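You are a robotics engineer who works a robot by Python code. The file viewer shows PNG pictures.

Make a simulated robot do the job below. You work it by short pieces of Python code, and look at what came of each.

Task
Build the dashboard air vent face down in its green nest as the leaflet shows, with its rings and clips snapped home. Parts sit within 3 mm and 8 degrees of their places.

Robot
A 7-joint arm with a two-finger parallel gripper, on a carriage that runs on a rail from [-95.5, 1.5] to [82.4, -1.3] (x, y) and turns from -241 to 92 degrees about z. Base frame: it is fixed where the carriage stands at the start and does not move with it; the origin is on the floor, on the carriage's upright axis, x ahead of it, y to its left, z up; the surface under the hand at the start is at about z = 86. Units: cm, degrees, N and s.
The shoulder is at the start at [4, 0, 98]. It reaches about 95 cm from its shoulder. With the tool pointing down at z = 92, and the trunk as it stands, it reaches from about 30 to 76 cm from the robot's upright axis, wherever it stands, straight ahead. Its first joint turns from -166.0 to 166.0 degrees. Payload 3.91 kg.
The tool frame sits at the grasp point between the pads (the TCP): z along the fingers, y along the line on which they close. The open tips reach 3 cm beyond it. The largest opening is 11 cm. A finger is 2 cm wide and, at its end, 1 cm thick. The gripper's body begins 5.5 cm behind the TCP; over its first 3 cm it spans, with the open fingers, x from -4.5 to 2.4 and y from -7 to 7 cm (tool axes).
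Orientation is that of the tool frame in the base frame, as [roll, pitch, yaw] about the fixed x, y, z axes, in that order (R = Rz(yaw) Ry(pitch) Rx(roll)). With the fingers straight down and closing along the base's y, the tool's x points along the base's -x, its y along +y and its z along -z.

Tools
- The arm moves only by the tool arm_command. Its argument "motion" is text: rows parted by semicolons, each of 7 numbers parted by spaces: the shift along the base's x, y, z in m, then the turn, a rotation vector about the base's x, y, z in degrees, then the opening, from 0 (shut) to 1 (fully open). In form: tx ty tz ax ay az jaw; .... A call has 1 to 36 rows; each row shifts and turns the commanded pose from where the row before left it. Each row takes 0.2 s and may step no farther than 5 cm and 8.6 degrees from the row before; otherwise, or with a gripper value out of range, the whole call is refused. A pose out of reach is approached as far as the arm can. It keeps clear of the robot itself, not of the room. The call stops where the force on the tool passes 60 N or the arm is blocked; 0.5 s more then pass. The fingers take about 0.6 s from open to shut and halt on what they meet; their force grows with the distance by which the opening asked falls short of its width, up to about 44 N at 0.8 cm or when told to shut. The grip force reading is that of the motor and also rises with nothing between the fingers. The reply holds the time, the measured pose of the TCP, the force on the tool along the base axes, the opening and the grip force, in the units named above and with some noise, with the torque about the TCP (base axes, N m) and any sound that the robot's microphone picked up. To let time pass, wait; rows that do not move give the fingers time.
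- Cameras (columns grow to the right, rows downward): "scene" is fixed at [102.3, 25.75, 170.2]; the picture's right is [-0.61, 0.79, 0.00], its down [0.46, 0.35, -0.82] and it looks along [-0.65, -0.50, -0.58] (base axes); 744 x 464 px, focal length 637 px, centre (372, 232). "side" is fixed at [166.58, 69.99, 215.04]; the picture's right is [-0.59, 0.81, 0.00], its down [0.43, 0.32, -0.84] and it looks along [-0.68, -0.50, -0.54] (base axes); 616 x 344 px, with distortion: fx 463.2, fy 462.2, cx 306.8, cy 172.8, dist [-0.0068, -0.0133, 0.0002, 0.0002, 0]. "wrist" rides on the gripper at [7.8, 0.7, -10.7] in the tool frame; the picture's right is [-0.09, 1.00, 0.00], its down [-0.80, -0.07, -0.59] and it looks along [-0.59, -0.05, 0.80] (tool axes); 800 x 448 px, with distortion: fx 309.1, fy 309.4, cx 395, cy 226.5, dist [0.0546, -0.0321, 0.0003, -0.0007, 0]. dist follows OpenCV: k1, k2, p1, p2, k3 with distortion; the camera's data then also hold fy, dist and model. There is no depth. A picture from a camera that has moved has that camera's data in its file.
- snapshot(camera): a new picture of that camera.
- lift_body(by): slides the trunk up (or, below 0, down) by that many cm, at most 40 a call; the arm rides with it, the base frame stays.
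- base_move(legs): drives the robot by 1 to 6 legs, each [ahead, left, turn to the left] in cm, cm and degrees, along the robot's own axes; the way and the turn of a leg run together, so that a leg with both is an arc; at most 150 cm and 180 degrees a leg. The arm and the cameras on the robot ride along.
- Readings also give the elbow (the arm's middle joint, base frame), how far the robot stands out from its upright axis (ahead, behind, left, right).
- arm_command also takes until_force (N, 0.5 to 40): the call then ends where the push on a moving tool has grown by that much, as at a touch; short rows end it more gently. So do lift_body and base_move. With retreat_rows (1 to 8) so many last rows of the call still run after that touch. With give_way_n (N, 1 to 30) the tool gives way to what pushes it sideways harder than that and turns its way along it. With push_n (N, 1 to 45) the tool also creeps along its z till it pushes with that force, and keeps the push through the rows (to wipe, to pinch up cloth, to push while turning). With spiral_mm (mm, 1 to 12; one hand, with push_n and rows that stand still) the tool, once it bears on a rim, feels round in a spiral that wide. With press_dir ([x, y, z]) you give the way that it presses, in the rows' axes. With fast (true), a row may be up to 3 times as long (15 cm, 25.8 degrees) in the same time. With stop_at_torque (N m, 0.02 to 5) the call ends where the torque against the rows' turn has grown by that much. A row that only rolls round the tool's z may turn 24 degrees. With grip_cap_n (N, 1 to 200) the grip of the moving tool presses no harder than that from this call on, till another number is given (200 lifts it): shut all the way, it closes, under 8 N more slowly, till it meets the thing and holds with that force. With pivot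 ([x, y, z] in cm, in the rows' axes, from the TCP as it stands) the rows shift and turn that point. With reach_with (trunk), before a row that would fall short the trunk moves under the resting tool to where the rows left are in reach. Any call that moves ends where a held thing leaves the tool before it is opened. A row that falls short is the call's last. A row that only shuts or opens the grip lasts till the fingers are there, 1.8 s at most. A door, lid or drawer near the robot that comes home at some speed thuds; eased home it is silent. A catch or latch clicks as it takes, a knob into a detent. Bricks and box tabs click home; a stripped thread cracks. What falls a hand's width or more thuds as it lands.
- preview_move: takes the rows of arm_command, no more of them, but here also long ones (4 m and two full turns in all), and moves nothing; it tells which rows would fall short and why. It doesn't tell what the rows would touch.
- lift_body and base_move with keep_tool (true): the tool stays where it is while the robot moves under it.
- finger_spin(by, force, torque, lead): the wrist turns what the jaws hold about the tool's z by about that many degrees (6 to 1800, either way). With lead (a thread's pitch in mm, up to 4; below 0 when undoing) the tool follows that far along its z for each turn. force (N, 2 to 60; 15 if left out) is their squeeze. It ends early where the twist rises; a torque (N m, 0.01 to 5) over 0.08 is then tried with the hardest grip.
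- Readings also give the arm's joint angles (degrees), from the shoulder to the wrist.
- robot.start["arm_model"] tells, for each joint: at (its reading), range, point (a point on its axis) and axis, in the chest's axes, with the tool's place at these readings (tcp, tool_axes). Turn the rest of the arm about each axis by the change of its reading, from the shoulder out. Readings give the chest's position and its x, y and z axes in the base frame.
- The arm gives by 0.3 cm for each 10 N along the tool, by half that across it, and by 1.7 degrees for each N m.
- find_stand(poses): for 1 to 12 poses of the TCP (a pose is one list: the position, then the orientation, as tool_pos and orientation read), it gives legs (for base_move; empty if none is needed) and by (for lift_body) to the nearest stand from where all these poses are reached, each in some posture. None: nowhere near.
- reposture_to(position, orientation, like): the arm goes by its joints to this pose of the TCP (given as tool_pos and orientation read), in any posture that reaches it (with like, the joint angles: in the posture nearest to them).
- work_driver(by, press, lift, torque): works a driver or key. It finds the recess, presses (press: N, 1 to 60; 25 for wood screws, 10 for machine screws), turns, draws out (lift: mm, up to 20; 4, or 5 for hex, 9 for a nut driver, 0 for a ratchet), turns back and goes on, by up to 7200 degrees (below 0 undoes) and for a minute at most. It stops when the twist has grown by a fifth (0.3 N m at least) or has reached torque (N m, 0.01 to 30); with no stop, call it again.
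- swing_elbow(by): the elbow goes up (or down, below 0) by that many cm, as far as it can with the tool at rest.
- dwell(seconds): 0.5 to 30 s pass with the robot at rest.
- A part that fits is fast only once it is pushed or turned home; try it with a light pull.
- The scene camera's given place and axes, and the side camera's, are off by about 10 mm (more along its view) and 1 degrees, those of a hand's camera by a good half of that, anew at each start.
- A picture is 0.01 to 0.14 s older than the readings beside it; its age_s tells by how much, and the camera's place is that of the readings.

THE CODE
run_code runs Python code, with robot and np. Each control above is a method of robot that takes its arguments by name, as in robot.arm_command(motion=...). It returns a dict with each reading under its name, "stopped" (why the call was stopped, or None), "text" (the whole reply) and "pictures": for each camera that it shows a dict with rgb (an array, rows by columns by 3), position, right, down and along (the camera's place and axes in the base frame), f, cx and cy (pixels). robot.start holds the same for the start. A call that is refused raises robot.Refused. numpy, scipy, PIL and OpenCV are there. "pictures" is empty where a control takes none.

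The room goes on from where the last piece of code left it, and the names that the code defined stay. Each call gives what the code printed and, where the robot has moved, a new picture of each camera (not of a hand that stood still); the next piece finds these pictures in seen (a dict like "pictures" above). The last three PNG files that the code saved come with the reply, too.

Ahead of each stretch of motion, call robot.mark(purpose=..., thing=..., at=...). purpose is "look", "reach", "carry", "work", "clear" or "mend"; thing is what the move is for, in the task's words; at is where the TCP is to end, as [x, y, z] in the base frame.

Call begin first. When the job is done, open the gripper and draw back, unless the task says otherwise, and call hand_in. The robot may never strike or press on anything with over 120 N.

Request:
begin()

```text
The code runs in /workdir/runs/start0.
time_s: 0.0
tool_pos: [-7.88, -39.58, 111.15]
orientation: [-180.0, 0.0, -179.9]
contact_force: [-0.3, 0.1, 0.0]
torque: [0.0, 0.07, -0.03]
opening: 11.0
grip_force: 0.0
joint angles: [85.0, 2.6, -22.4, 100.0, 1.0, 77.5, -107.7]
elbow: [2.92, -5.1, 135.92]
trunk travel left (down, up): [-42.5, 16.5]
robot x, y, heading: [0.23, 0.29, 0.3]
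stands out: [103.6, 116.7, 22.0, 46.6]
chest position: [0.03, -0.02, 98.11]
chest axes: [[1.0, 0.0, 0.0], [0.0, 1.0, 0.0], [0.0, 0.0, 1.0]]
at 0 s; pictures: scene, wrist, side
```

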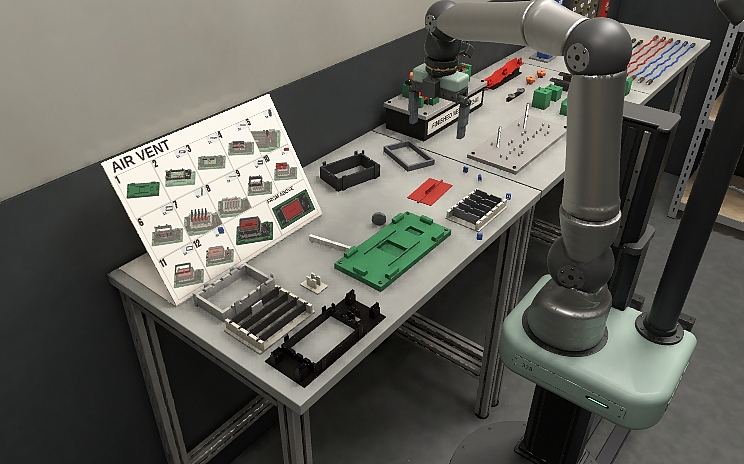

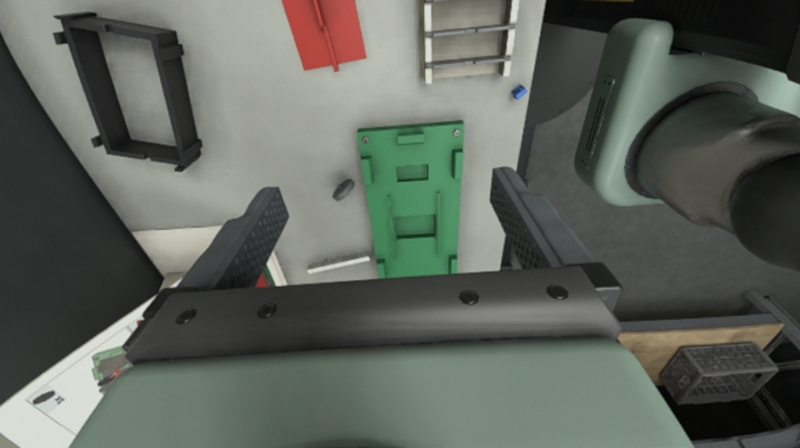

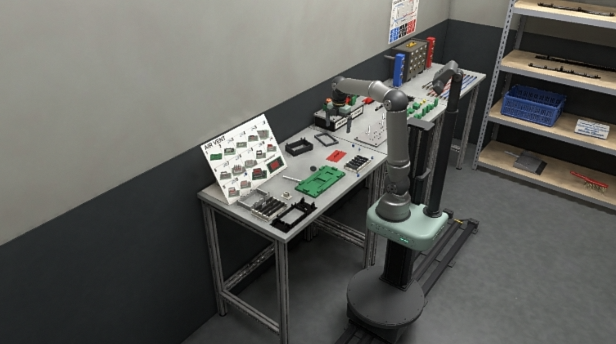

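```python
from PIL import Image
import cv2, os, json
print(os.getcwd())
print(robot.start.keys())
for k,v in robot.start.items():
    if k not in('pictures','text'): print(k,v)
for c,p in robot.start['pictures'].items():
    print(c,{k:v for k,v in p.items() if k!='rgb'}, p['rgb'].shape)
def crop(rgb,x0,y0,x1,y1,s,name):
    im=Image.fromarray(rgb[y0:y1,x0:x1]).resize((int((x1-x0)*s),int((y1-y0)*s)),Image.BICUBIC); im.save(name)
sc=robot.start['pictures']['scene']['rgb']
crop(sc,90,85,330,310,5,'a.png')
crop(sc,180,220,400,400,5,'b.png')
crop(sc,300,130,530,300,5,'c.png')
```

```text
/workdir/runs/start0
dict_keys(['stopped', 'text', 'time_s', 'tool_pos', 'orientation', 'contact_force', 'torque', 'opening', 'grip_force', 'joint angles', 'elbow', 'trunk travel left (down, up)', 'robot x, y, heading', 'stands out', 'chest position', 'chest axes', 'pictures', 'arm_model'])
stopped None
time_s 0.0
tool_pos [-7.88, -39.58, 111.15]
orientation [-180.0, 0.0, -179.9]
contact_force [-0.3, 0.1, 0.0]
torque [0.0, 0.07, -0.03]
opening 11.0
grip_force 0.0
joint angles [85.0, 2.6, -22.4, 100.0, 1.0, 77.5, -107.7]
elbow [2.92, -5.1, 135.92]
trunk travel left (down, up) [-42.5, 16.5]
robot x, y, heading [0.23, 0.29, 0.3]
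stands out [103.6, 116.7, 22.0, 46.6]
chest position [0.03, -0.02, 98.11]
chest axes [[1.0, 0.0, 0.0], [0.0, 1.0, 0.0], [0.0, 0.0, 1.0]]
arm_model {'at': [85.01, 2.64, -22.44, 100.05, 1.04, 77.51, -107.65], 'range': [[-164.0, 164.0], [-84.0, 118.0], [-147.0, 147.0], [2.0, 147.0], [-164.0, 164.0], [-115.0, 115.0], [-172.0, 172.0]], 'point': [[4.0, 0.0, -16.0], [4.0, 0.0, 0.0], [4.05, -0.52, 11.39], [3.02, -5.35, 37.8], [-0.58, -16.87, 39.0], [-7.82, -39.64, 33.7], [-7.82, -39.64, 26.7]], 'axis': [[0.0, 0.0, -1.0], [0.9962, 0.0869, 0.0], [0.004, -0.046, 0.9989], [0.9539, -0.2995, -0.0176], [-0.2961, -0.9304, -0.2163], [0.9529, -0.3033, 0.0002], [0.0001, -0.0001, -1.0]], 'slides': [False, False, False, False, False, False, False], 'tcp': [-7.82, -39.64, 13.2], 'tool_axes': [[-1.0, 0.0001, -0.0001], [0.0001, 1.0, -0.0001], [0.0001, -0.0001, -1.0]]}
scene {'position': array([102.3 ,  25.75, 170.2 ]), 'right': array([-0.6133,  0.7899,  0.    ]), 'down': array([ 0.455 ,  0.3533, -0.8174]), 'along': array([-0.6456, -0.5013, -0.5761]), 'f': 637.4, 'cx': 372.0, 'cy': 232.0, 'age_s': 0.051} (464, 744, 3)
wrist {'position': array([-15.74, -39.03, 122.02]), 'right': array([ 0.0885,  0.9961, -0.0012]), 'down': array([ 0.8015, -0.0705,  0.5938]), 'along': array([ 0.5914, -0.0534, -0.8046]), 'f': 309.1, 'cx': 395.0, 'cy': 226.5, 'fy': 309.4, 'dist': array([ 0.0546, -0.0321,  0.0003, -0.0007,  0.    ]), 'model': 'radial', 'age_s': 0.045} (448, 800, 3)
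side {'position': array([166.58,  69.99, 215.04]), 'right': array([-0.5908,  0.8068,  0.    ]), 'down': array([ 0.4345,  0.3182, -0.8426]), 'along': array([-0.6798, -0.4978, -0.5386]), 'f': 463.2, 'cx': 306.8, 'cy': 172.8, 'fy': 462.2, 'dist': array([-0.0068, -0.0133,  0.0002,  0.0002,  0.    ]), 'model': 'radial', 'age_s': 0.029} (344, 616, 3)
at 0 s; pictures: a.png, b.png, c.png
```

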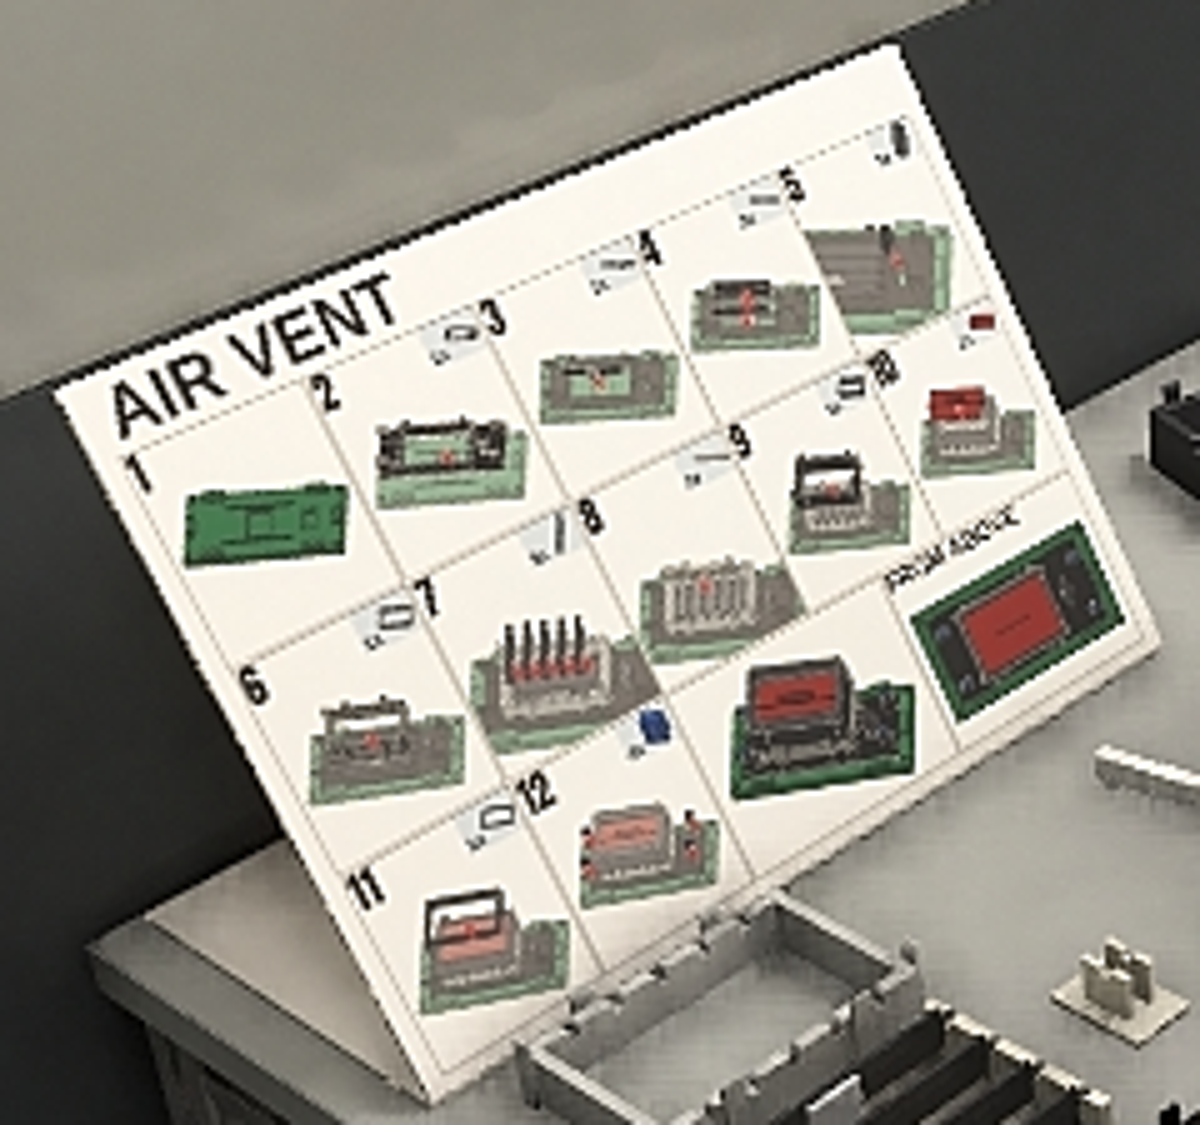

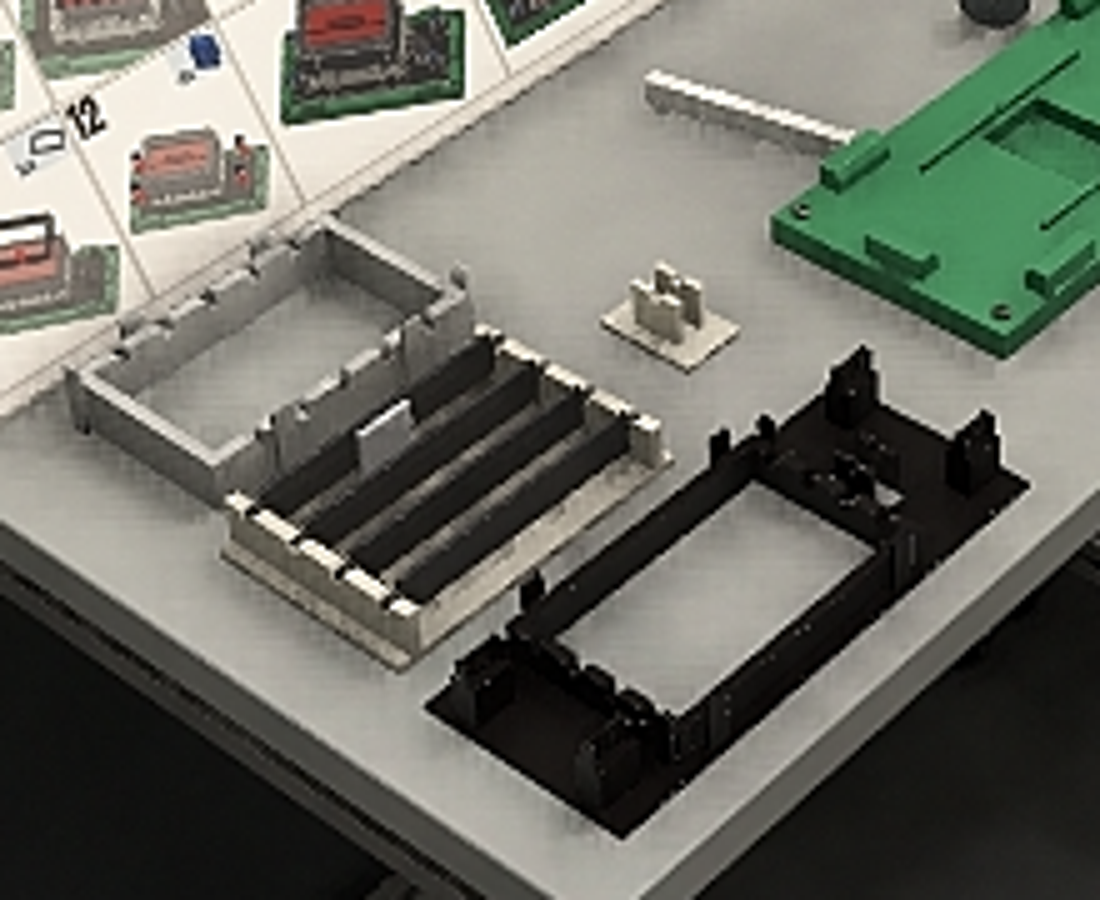

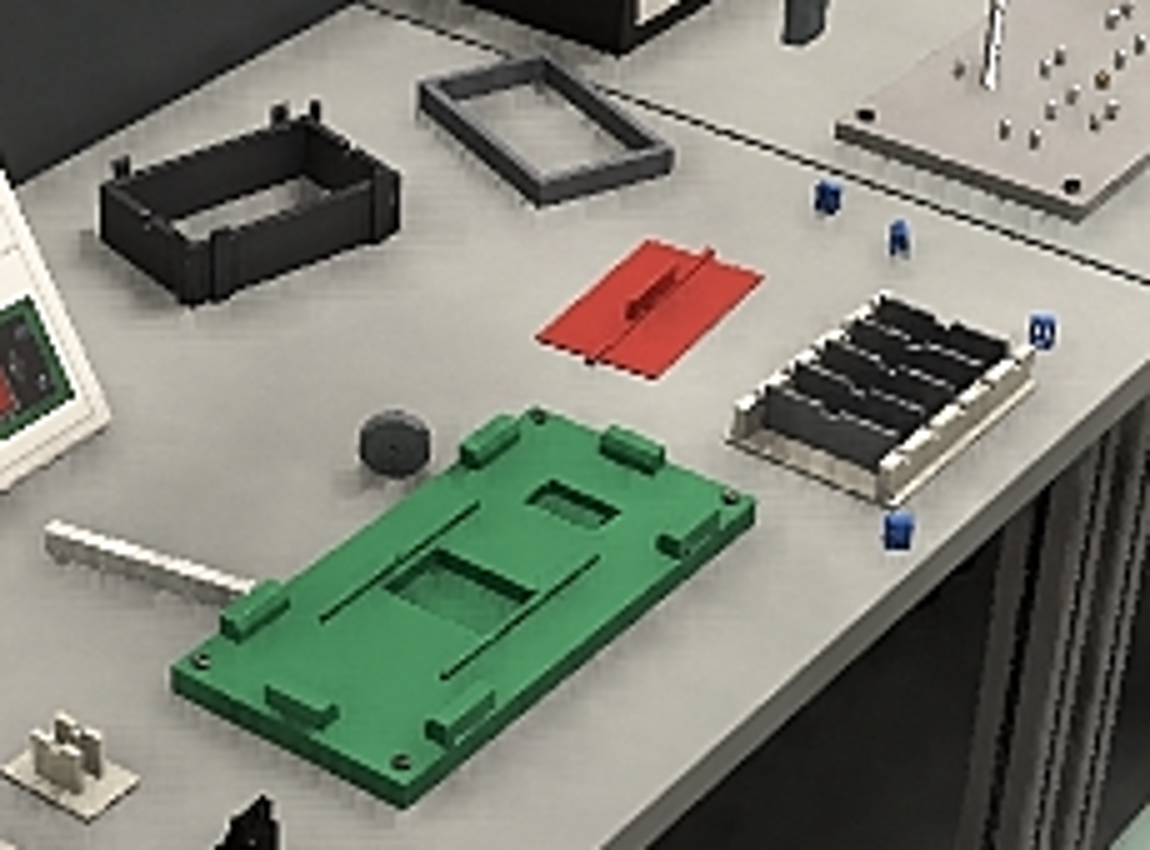

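```python
import time
from scipy.spatial.transform import Rotation as Rot
def ray(p,u,v):
    fx=p['f']; fy=p.get('fy',fx)
    if 'dist' in p:
        K=np.array([[fx,0,p['cx']],[0,fy,p['cy']],[0,0,1]])
        x,y=cv2.undistortPointsIter(np.array([[[u,v]]],float),K,np.array(p['dist']),None,None,(3,50,1e-9))[0,0]
    else: x=(u-p['cx'])/fx; y=(v-p['cy'])/fy
    d=np.array(p['along'])+x*np.array(p['right'])+y*np.array(p['down'])
    return d/np.linalg.norm(d)
def onz(p,u,v,z):
    d=ray(p,u,v); o=np.array(p['position']); return o+d*(z-o[2])/d[2]
def proj(p,P):
    P=np.atleast_2d(np.array(P,float))-p['position']
    z=P@p['along']; x=P@p['right']/z; y=P@p['down']/z
    if 'dist' in p:
        k1,k2,p1,p2,k3=p['dist']; r2=x*x+y*y; f=1+k1*r2+k2*r2*r2+k3*r2**3
        x,y=x*f+2*p1*x*y+p2*(r2+2*x*x), y*f+p1*(r2+2*y*y)+2*p2*x*y
    return np.stack([p['f']*x+p['cx'],p.get('fy',p['f'])*y+p['cy']],-1)
t=time.time()
r=robot.snapshot(camera='scene'); print(time.time()-t, r.keys(), r['text'])
def avg(cam,n=8):
    ps=[robot.snapshot(camera=cam)['pictures'][cam] for i in range(n)]
    p=dict(ps[-1]); p['rgb']=np.mean([q['rgb'].astype(float) for q in ps],0).round().astype(np.uint8)
    return p
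S0=avg('scene'); W0=avg('wrist')
print(np.abs(S0['rgb'].astype(int)-r['pictures']['scene']['rgb']).mean())
pts={'nest1':(334,265),'nest2':(380,288),'nest3':(451,232),'nest4':(406,211),'bez1':(265,361),'bez2':(304,387),'bez3':(386,317),'grey':(234,295),'slats':(268,322),'stand':(314,286),'link':(330,246),'wheel':(379,224),'red':(430,192),'house':(350,178),'ring':(409,160),'vanes':(476,214),'c1':(479,239),'c2':(508,199),'c3':(479,181),'c4':(465,173),'leafBL':(176,305),'leafBR':(322,214),'tab':(302,412)}
for k,(u,v) in pts.items(): print(k,onz(S0,u,v,86).round(1))
Image.fromarray(W0['rgb']).resize((1600,896),Image.BICUBIC).save('a.png')
```

```text
1.4246058464050293 dict_keys(['stopped', 'text', 'taken', 'pictures']) taken
0.6006983067605982
nest1 [ 22.6 -46.4  86. ]
nest2 [ 22.6 -34.1  86. ]
nest3 [ -3.2 -33.2  86. ]
nest4 [ -4.  -46.4  86. ]
bez1 [ 51.1 -38.1  86. ]
bez2 [ 51.3 -28.5  86. ]
bez3 [ 28.8 -27.9  86. ]
grey [ 42.3 -56.   86. ]
slats [ 43.7 -44.9  86. ]
stand [ 30.4 -45.1  86. ]
link [ 17.9 -51.6  86. ]
wheel [  4.4 -48.2  86. ]
red [-14.8 -46.7  86. ]
house [ -7.8 -67.   86. ]
ring [-25.2 -60.5  86. ]
vanes [-13.2 -32.5  86. ]
c1 [ -4.7 -26.8  86. ]
c2 [-23.9 -29.6  86. ]
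c3 [-27.1 -39.7  86. ]
c4 [-28.5 -44.7  86. ]
leafBL [ 51.4 -62.7  86. ]
leafBR [  9.4 -61.5  86. ]
tab [ 55.4 -25.2  86. ]
at 0 s; pictures: a.png
```

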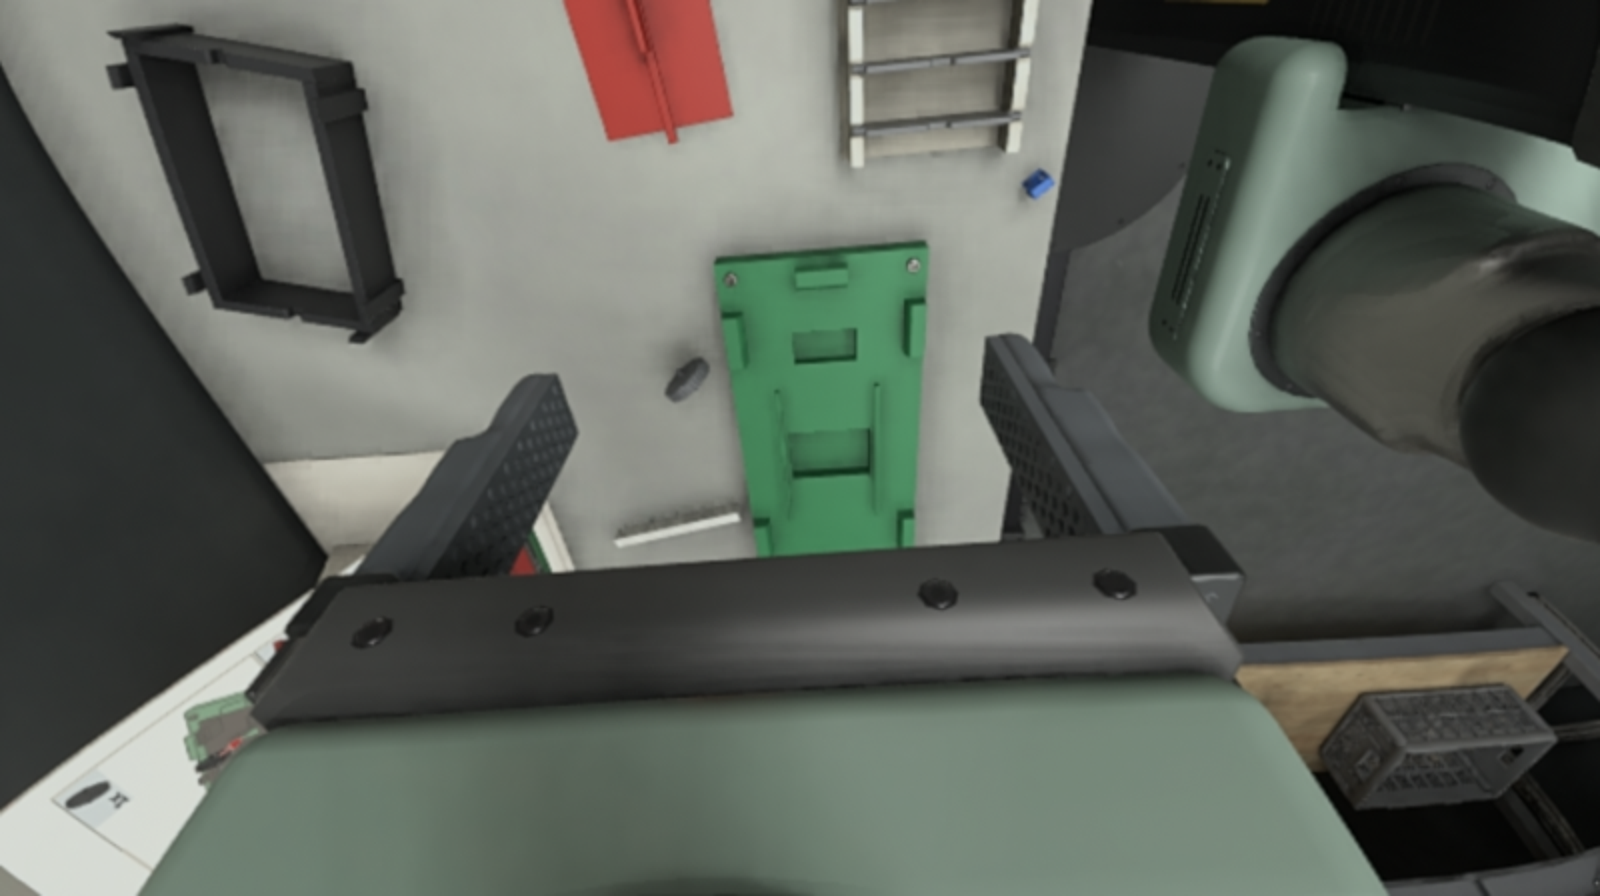

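```python
img=np.array([[176,305.5],[322,213.5],[269.5,94],[100.5,163]],float) # BL BR TR TL
K=np.array([[S0['f'],0,372],[0,S0['f'],232],[0,0,1]])
from scipy.optimize import least_squares
def f(x):
    o=np.array([x[0],x[1],86.2]); a=x[2]; t=x[3]; w=x[4]; h=x[5]
    ex=np.array([-np.cos(a),np.sin(a),0]); n=np.array([np.sin(a),np.cos(a),0])
    up=-n*np.sin(t)+np.array([0,0,1])*np.cos(t)
    return np.array([o,o+w*ex,o+w*ex+h*up,o+h*up])
s=least_squares(lambda x:(proj(S0,f(x))-img).ravel(),[51,-62,0,0.5,42,30]); print(s.x,np.degrees(s.x[3]),s.fun.round(1)); LC=f(s.x); print(LC.round(1))
def warp(p,o,ex,ey,w,h,res):
    U,V=np.meshgrid(np.arange(int(w*res))/res,np.arange(int(h*res))/res)
    P=np.array(o)+U[...,None]*np.array(ex)+V[...,None]*np.array(ey)
    uv=proj(p,P.reshape(-1,3)).reshape(U.shape+(2,)).astype(np.float32)
    return cv2.remap(p['rgb'],uv[...,0],uv[...,1],cv2.INTER_CUBIC)
ex=(LC[2]-LC[3])/s.x[4]; ey=(LC[0]-LC[3])/s.x[5]
Image.fromarray(warp(S0,LC[3],ex,ey,s.x[4],s.x[5],35)).save('a.png')
Image.fromarray(warp(S0,[58,-75,86],[-1,0,0],[0,1,0],92,55,17)).save('b.png')
```

```text
[ 5.16027301e+01 -6.25190409e+01  2.91393920e-02  5.13263862e-01
  4.21500262e+01  3.03668921e+01] 29.40785308756333 [-0.4 -0.2  0.4  0.3 -0.4 -0.6  0.4  0.4]
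[[ 51.6 -62.5  86.2]
 [  9.5 -61.3  86.2]
 [  9.  -76.2 112.7]
 [ 51.2 -77.4 112.7]]
at 0 s; pictures: a.png, b.png
```

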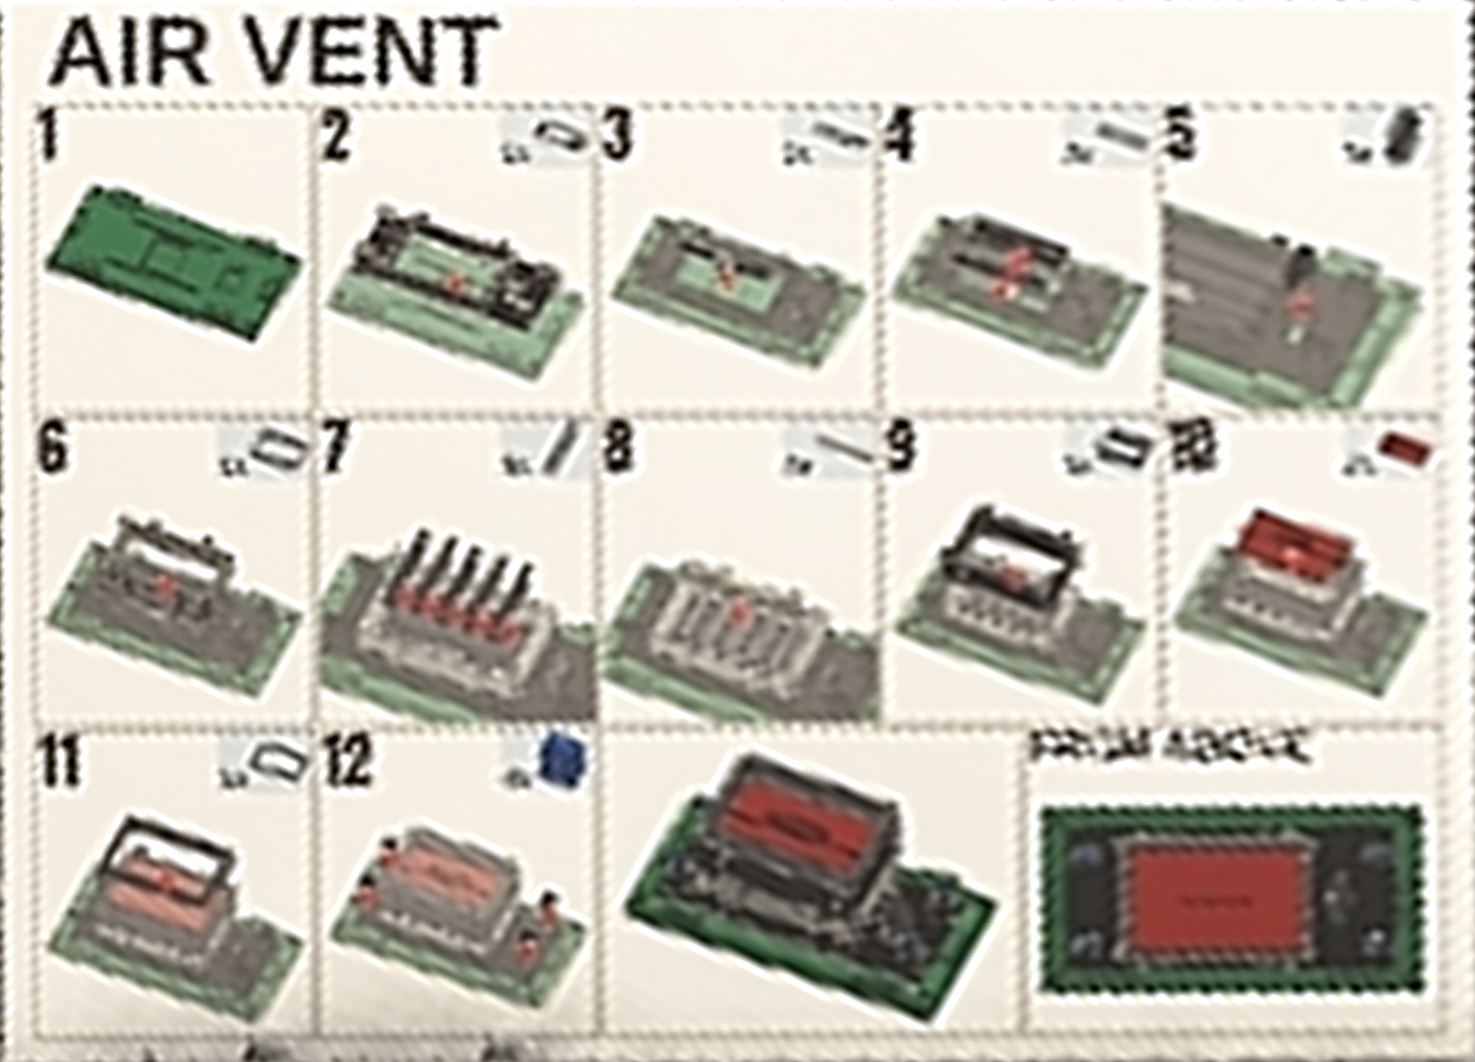

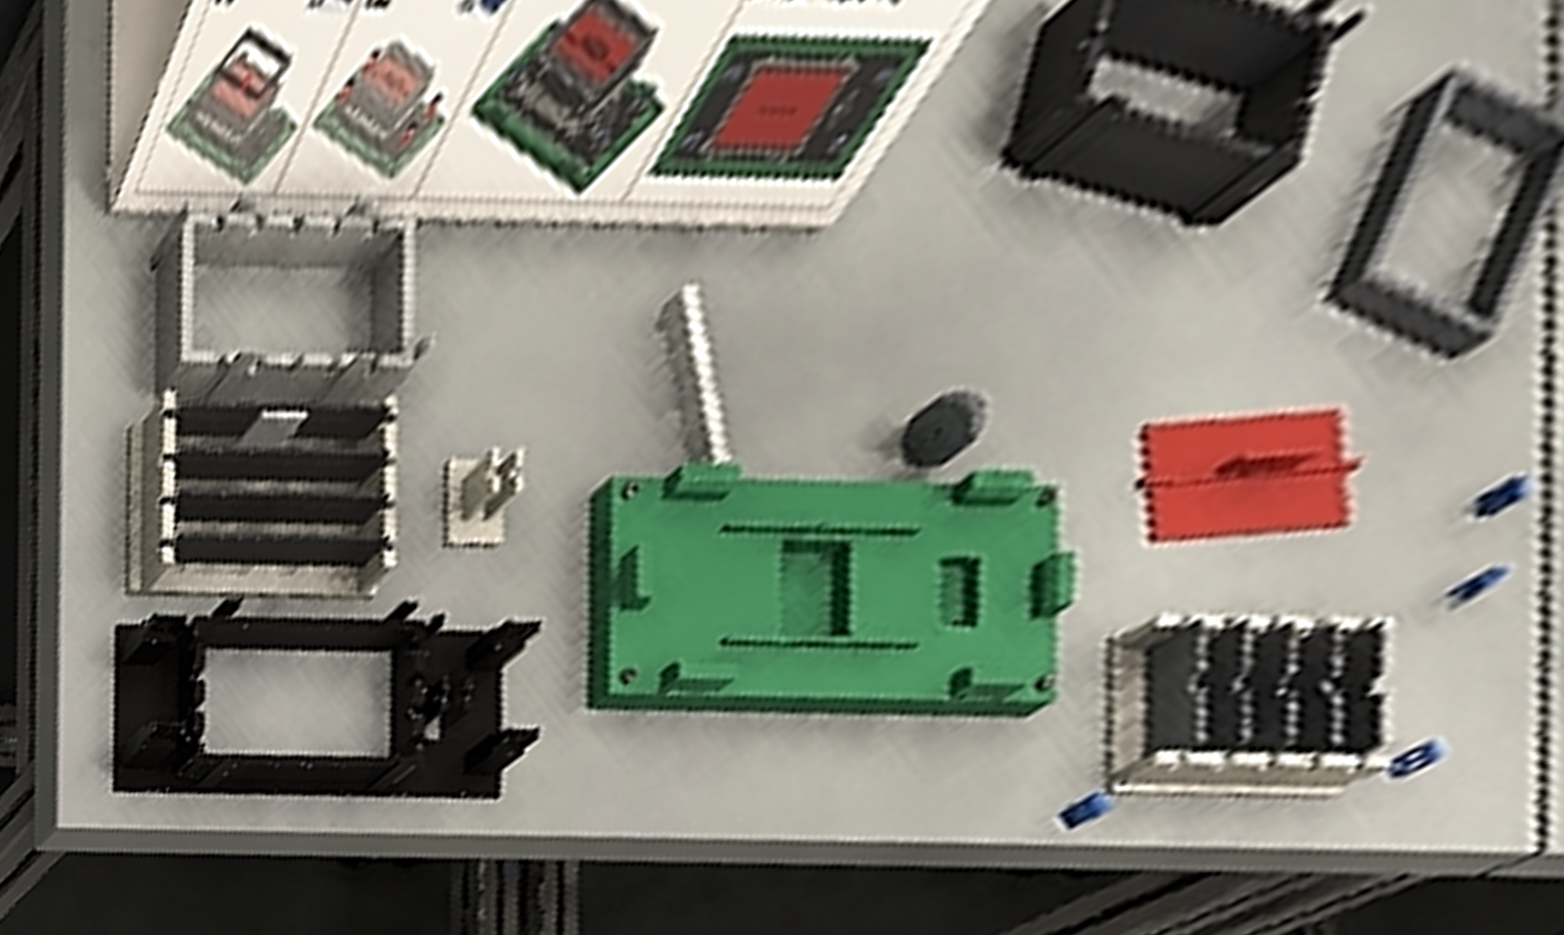

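```python
for i in range(3):
    q=robot.snapshot(camera='wrist')['pictures']['wrist']; print(q['position'],q['right'],q['along'])
def Rdown(yaw,tilt=0):
    # tool x heading = yaw ; tilt>0 swings the fingers toward -tool x
    return Rot.from_euler('z',yaw,degrees=True)*Rot.from_euler('x',180,degrees=True)*Rot.from_euler('y',-tilt,degrees=True)
def pose_of(r): return np.array(r['tool_pos'],float),Rot.from_euler('xyz',r['orientation'],degrees=True)
ST={'p':pose_of(robot.start)[0],'R':pose_of(robot.start)[1],'j':1.0,'r':robot.start}
def plan(wps,step=4.0,astep=7.0,ease=True,round_=0.0):
    # wps: list of (p,R,jaw); one flowing path through all of them
    P=[ST['p']];Rs=[ST['R']];J=[ST['j']]
    for p,R,j in wps:
        P.append(np.array(p,float) if p is not None else P[-1]);Rs.append(R if R is not None else Rs[-1]);J.append(j if j is not None else J[-1])
    L=[max(np.linalg.norm(P[i+1]-P[i])/step,np.degrees((Rs[i+1]*Rs[i].inv()).magnitude())/astep,1e-3) for i in range(len(P)-1)]
    out=[]
    for i,l in enumerate(L):
        first=(i==0);last=(i==len(L)-1)
        w=[]
        n=max(1,int(np.ceil(l+(0.5*first+0.5*last if ease else 0))))
        w=np.ones(n)
        if ease and n>=2:
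            if first:w[0]=0.5
            if last:w[-1]=0.5
        s=np.cumsum(w)/w.sum()
        rv=(Rs[i+1]*Rs[i].inv()).as_rotvec()
        for t in s: out.append((P[i]+t*(P[i+1]-P[i]),Rot.from_rotvec(rv*t)*Rs[i],J[i]+t*(J[i+1]-J[i])))
    return out
def rows_of(seq):
    p,R=ST['p'],ST['R'];rows=[]
    for q,Q,j in seq:
        d=(q-p)/100;a=(Q*R.inv()).as_rotvec(degrees=True)
        rows.append('%.5f %.5f %.5f %.3f %.3f %.3f %.4f'%(*d,*a,min(1,max(0,j))));p,R=q,Q
    return rows
LOG=[]
def show(r):
    print({k:r[k] for k in('time_s','tool_pos','orientation','contact_force','torque','opening','grip_force','stopped') if k in r})
    ex=[l for l in r['text'].split('\n') if not l.startswith(('time_s','tool_pos','orientation','contact_force','torque','opening','grip_force','elbow','trunk','robot x','stands','chest'))]
    print('  ',' | '.join(ex))
def run(seq,**kw):
    rows=rows_of(seq); assert len(rows)<=36,len(rows)
    r=robot.arm_command(motion='; '.join(rows),**kw)
    ST['p'],ST['R'],ST['j']=seq[-1];ST['r']=r;LOG.append(r['text'])
    if r['stopped']: ST['p'],ST['R']=pose_of(r)
    show(r);return r
def go(*wps,step=4.0,astep=7.0,hold=0,**kw):
    seq=plan(wps,step,astep); seq+= [seq[-1]]*hold
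    return run(seq,**kw)
def prev(*wps): print(robot.preview_move(motion='; '.join(rows_of(plan(wps))))['text'])
print(Rdown(90,38.6).as_matrix().round(2))
prev(([9,-44,101],Rdown(90),1),([30.8,-63.5,109],Rdown(90,38),1))
```

```text
[-15.74 -39.03 122.02] [ 0.0885  0.9961 -0.0012] [ 0.5914 -0.0534 -0.8046]
[-15.74 -39.03 122.02] [ 0.0885  0.9961 -0.0012] [ 0.5914 -0.0534 -0.8046]
[-15.74 -39.03 122.02] [ 0.0885  0.9961 -0.0012] [ 0.5914 -0.0534 -0.8046]
[[ 0.    1.   -0.  ]
 [ 0.78 -0.   -0.62]
 [-0.62  0.   -0.78]]
every row is in reach
at 0 s; pictures: scene, wrist, side
```

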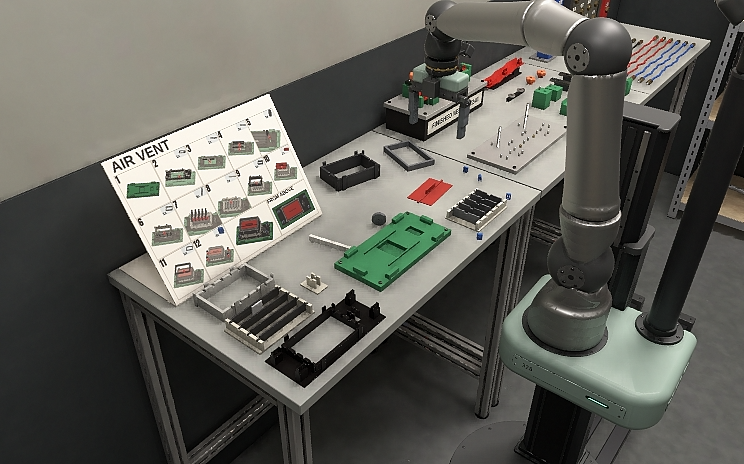

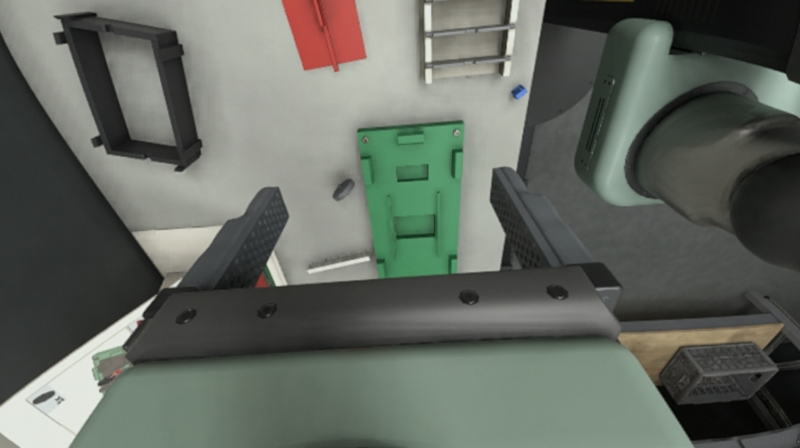

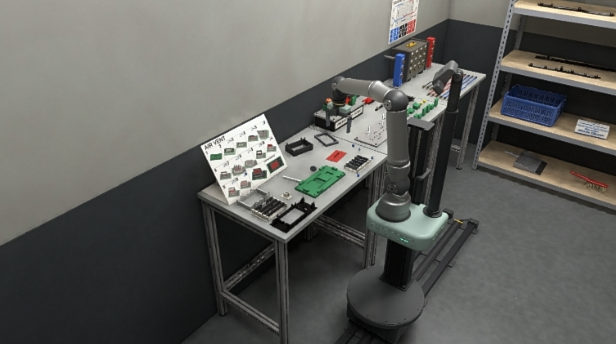

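```python
V={}
def cap(name,n=4):
    p=avg('wrist',n); r=ST['r']; p['tp'],p['tR']=pose_of(r); p['cp'],p['cR']=ST['p'].copy(),ST['R']; p['open']=r['opening']; V[name]=p; return p
def big(p,name,s=2,box=None,gamma=1.0):
    a=p['rgb'] if isinstance(p,dict) else p
    if gamma!=1: a=(255*(a/255.)**gamma).astype(np.uint8)
    if box is None: box=(0,0,a.shape[1],a.shape[0])
    crop(a,*box,s,name)
W0['tp'],W0['tR']=pose_of(robot.start);W0['cp'],W0['cR']=pose_of(robot.start);V['w0']=W0
robot.mark(purpose='look',thing='green nest, on the way to the leaflet',at=[9,-39.8,100])
r=go(([9,-39.8,100],Rdown(90),1))
big(cap('nest'),'a.png',2.4,(70,0,730,300))
```

```text
{'time_s': 3.3, 'tool_pos': [9.01, -39.8, 100.05], 'orientation': [180.0, 0.1, 89.8], 'contact_force': [0.0, 0.1, 0.3], 'torque': [0.0, 0.01, 0.02], 'opening': 11.0, 'grip_force': 0.0, 'stopped': None}
   joint angles: [67.8, 5.3, -15.9, 115.3, 1.6, 59.6, 5.8] | joints allow a turn about the tool's z of: [170.0, -180.0]
at 3 s; pictures: scene, wrist, side, a.png
```

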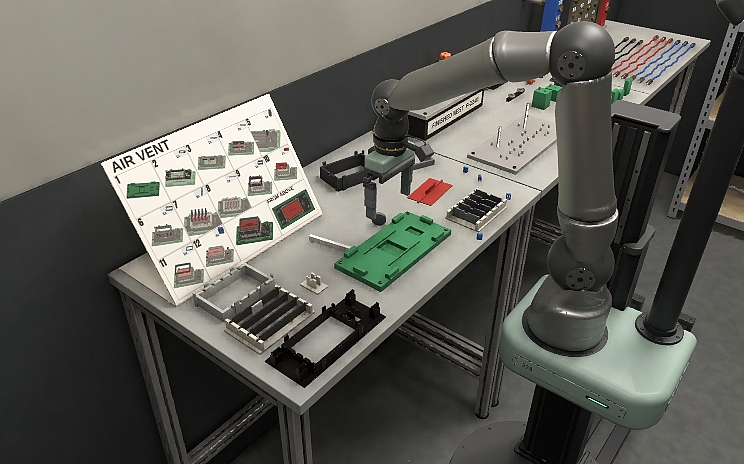

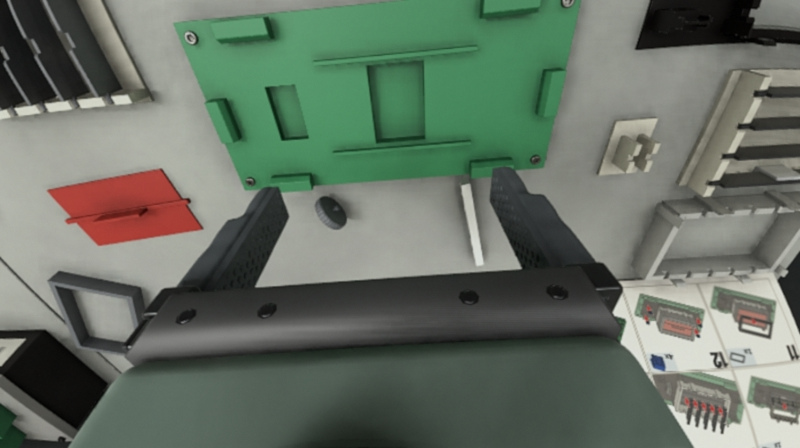

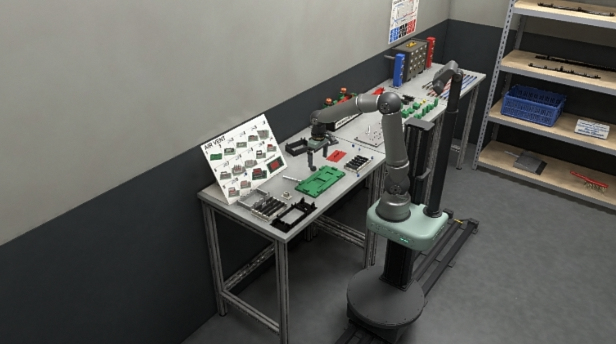

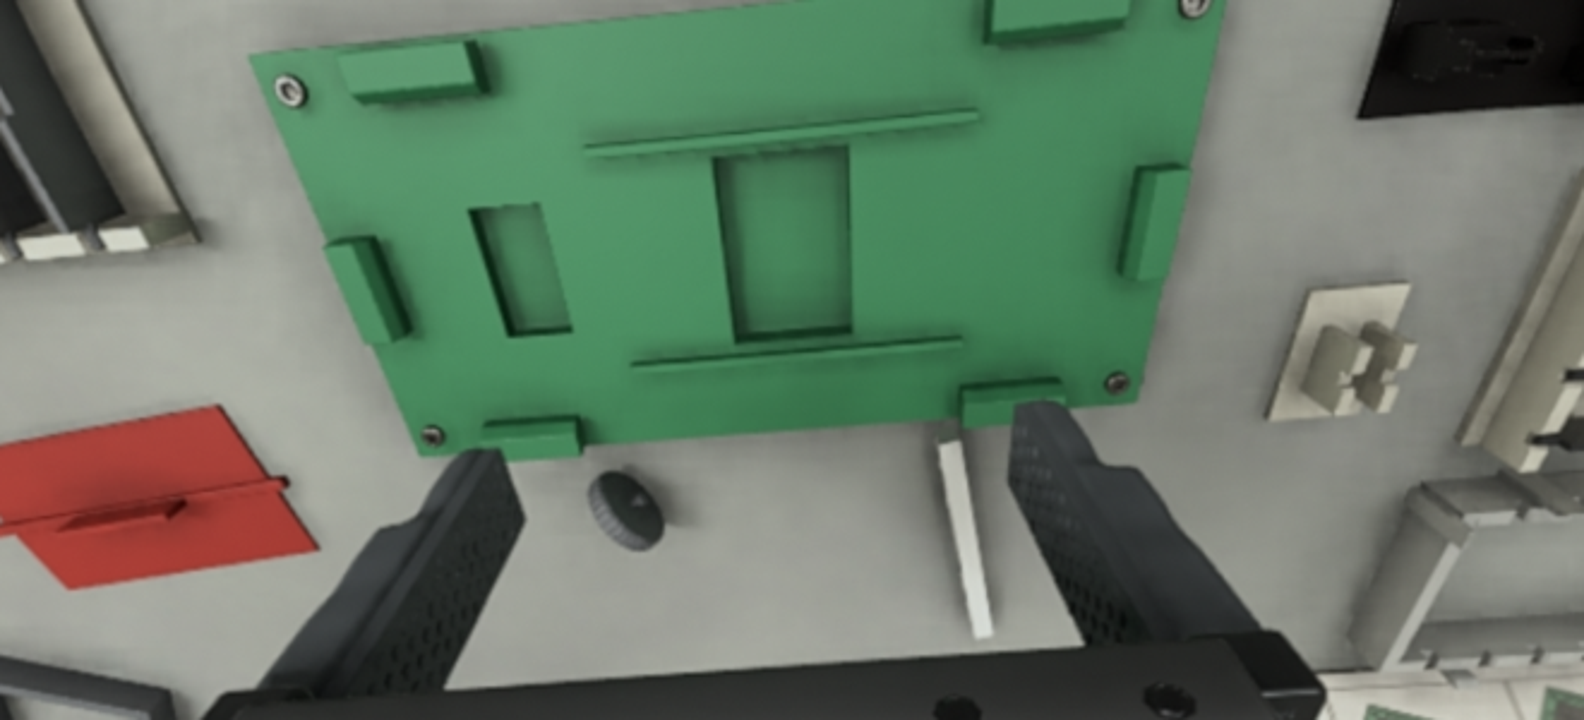

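```python
RL=Rdown(89,38)*Rot.from_euler('z',-5,degrees=True)
robot.mark(purpose='look',thing='leaflet',at=[30.5,-65.2,108.8])
r=go(([30.5,-65.2,108.8],RL,1))
p=cap('leaf1',8)
Image.fromarray(warp(p,LC[3]+ey*1.5,ex,ey,22,21,60)).save('a.png')
Image.fromarray(warp(p,LC[3]+ex*20+ey*1.5,ex,ey,22,21,60)).save('b.png')
```

```text
{'time_s': 5.8, 'tool_pos': [30.7, -65.23, 108.85], 'orientation': [-176.1, 37.9, 95.6], 'contact_force': [-0.4, -0.4, 0.9], 'torque': [-0.01, -0.01, 0.0], 'opening': 11.0, 'grip_force': 0.0, 'stopped': None}
   joint angles: [54.6, 32.1, -13.7, 69.9, -12.8, 44.9, 28.2] | joints allow a turn about the tool's z of: [180.0, -220.0]
at 6 s; pictures: scene, wrist, side, a.png, b.png
```

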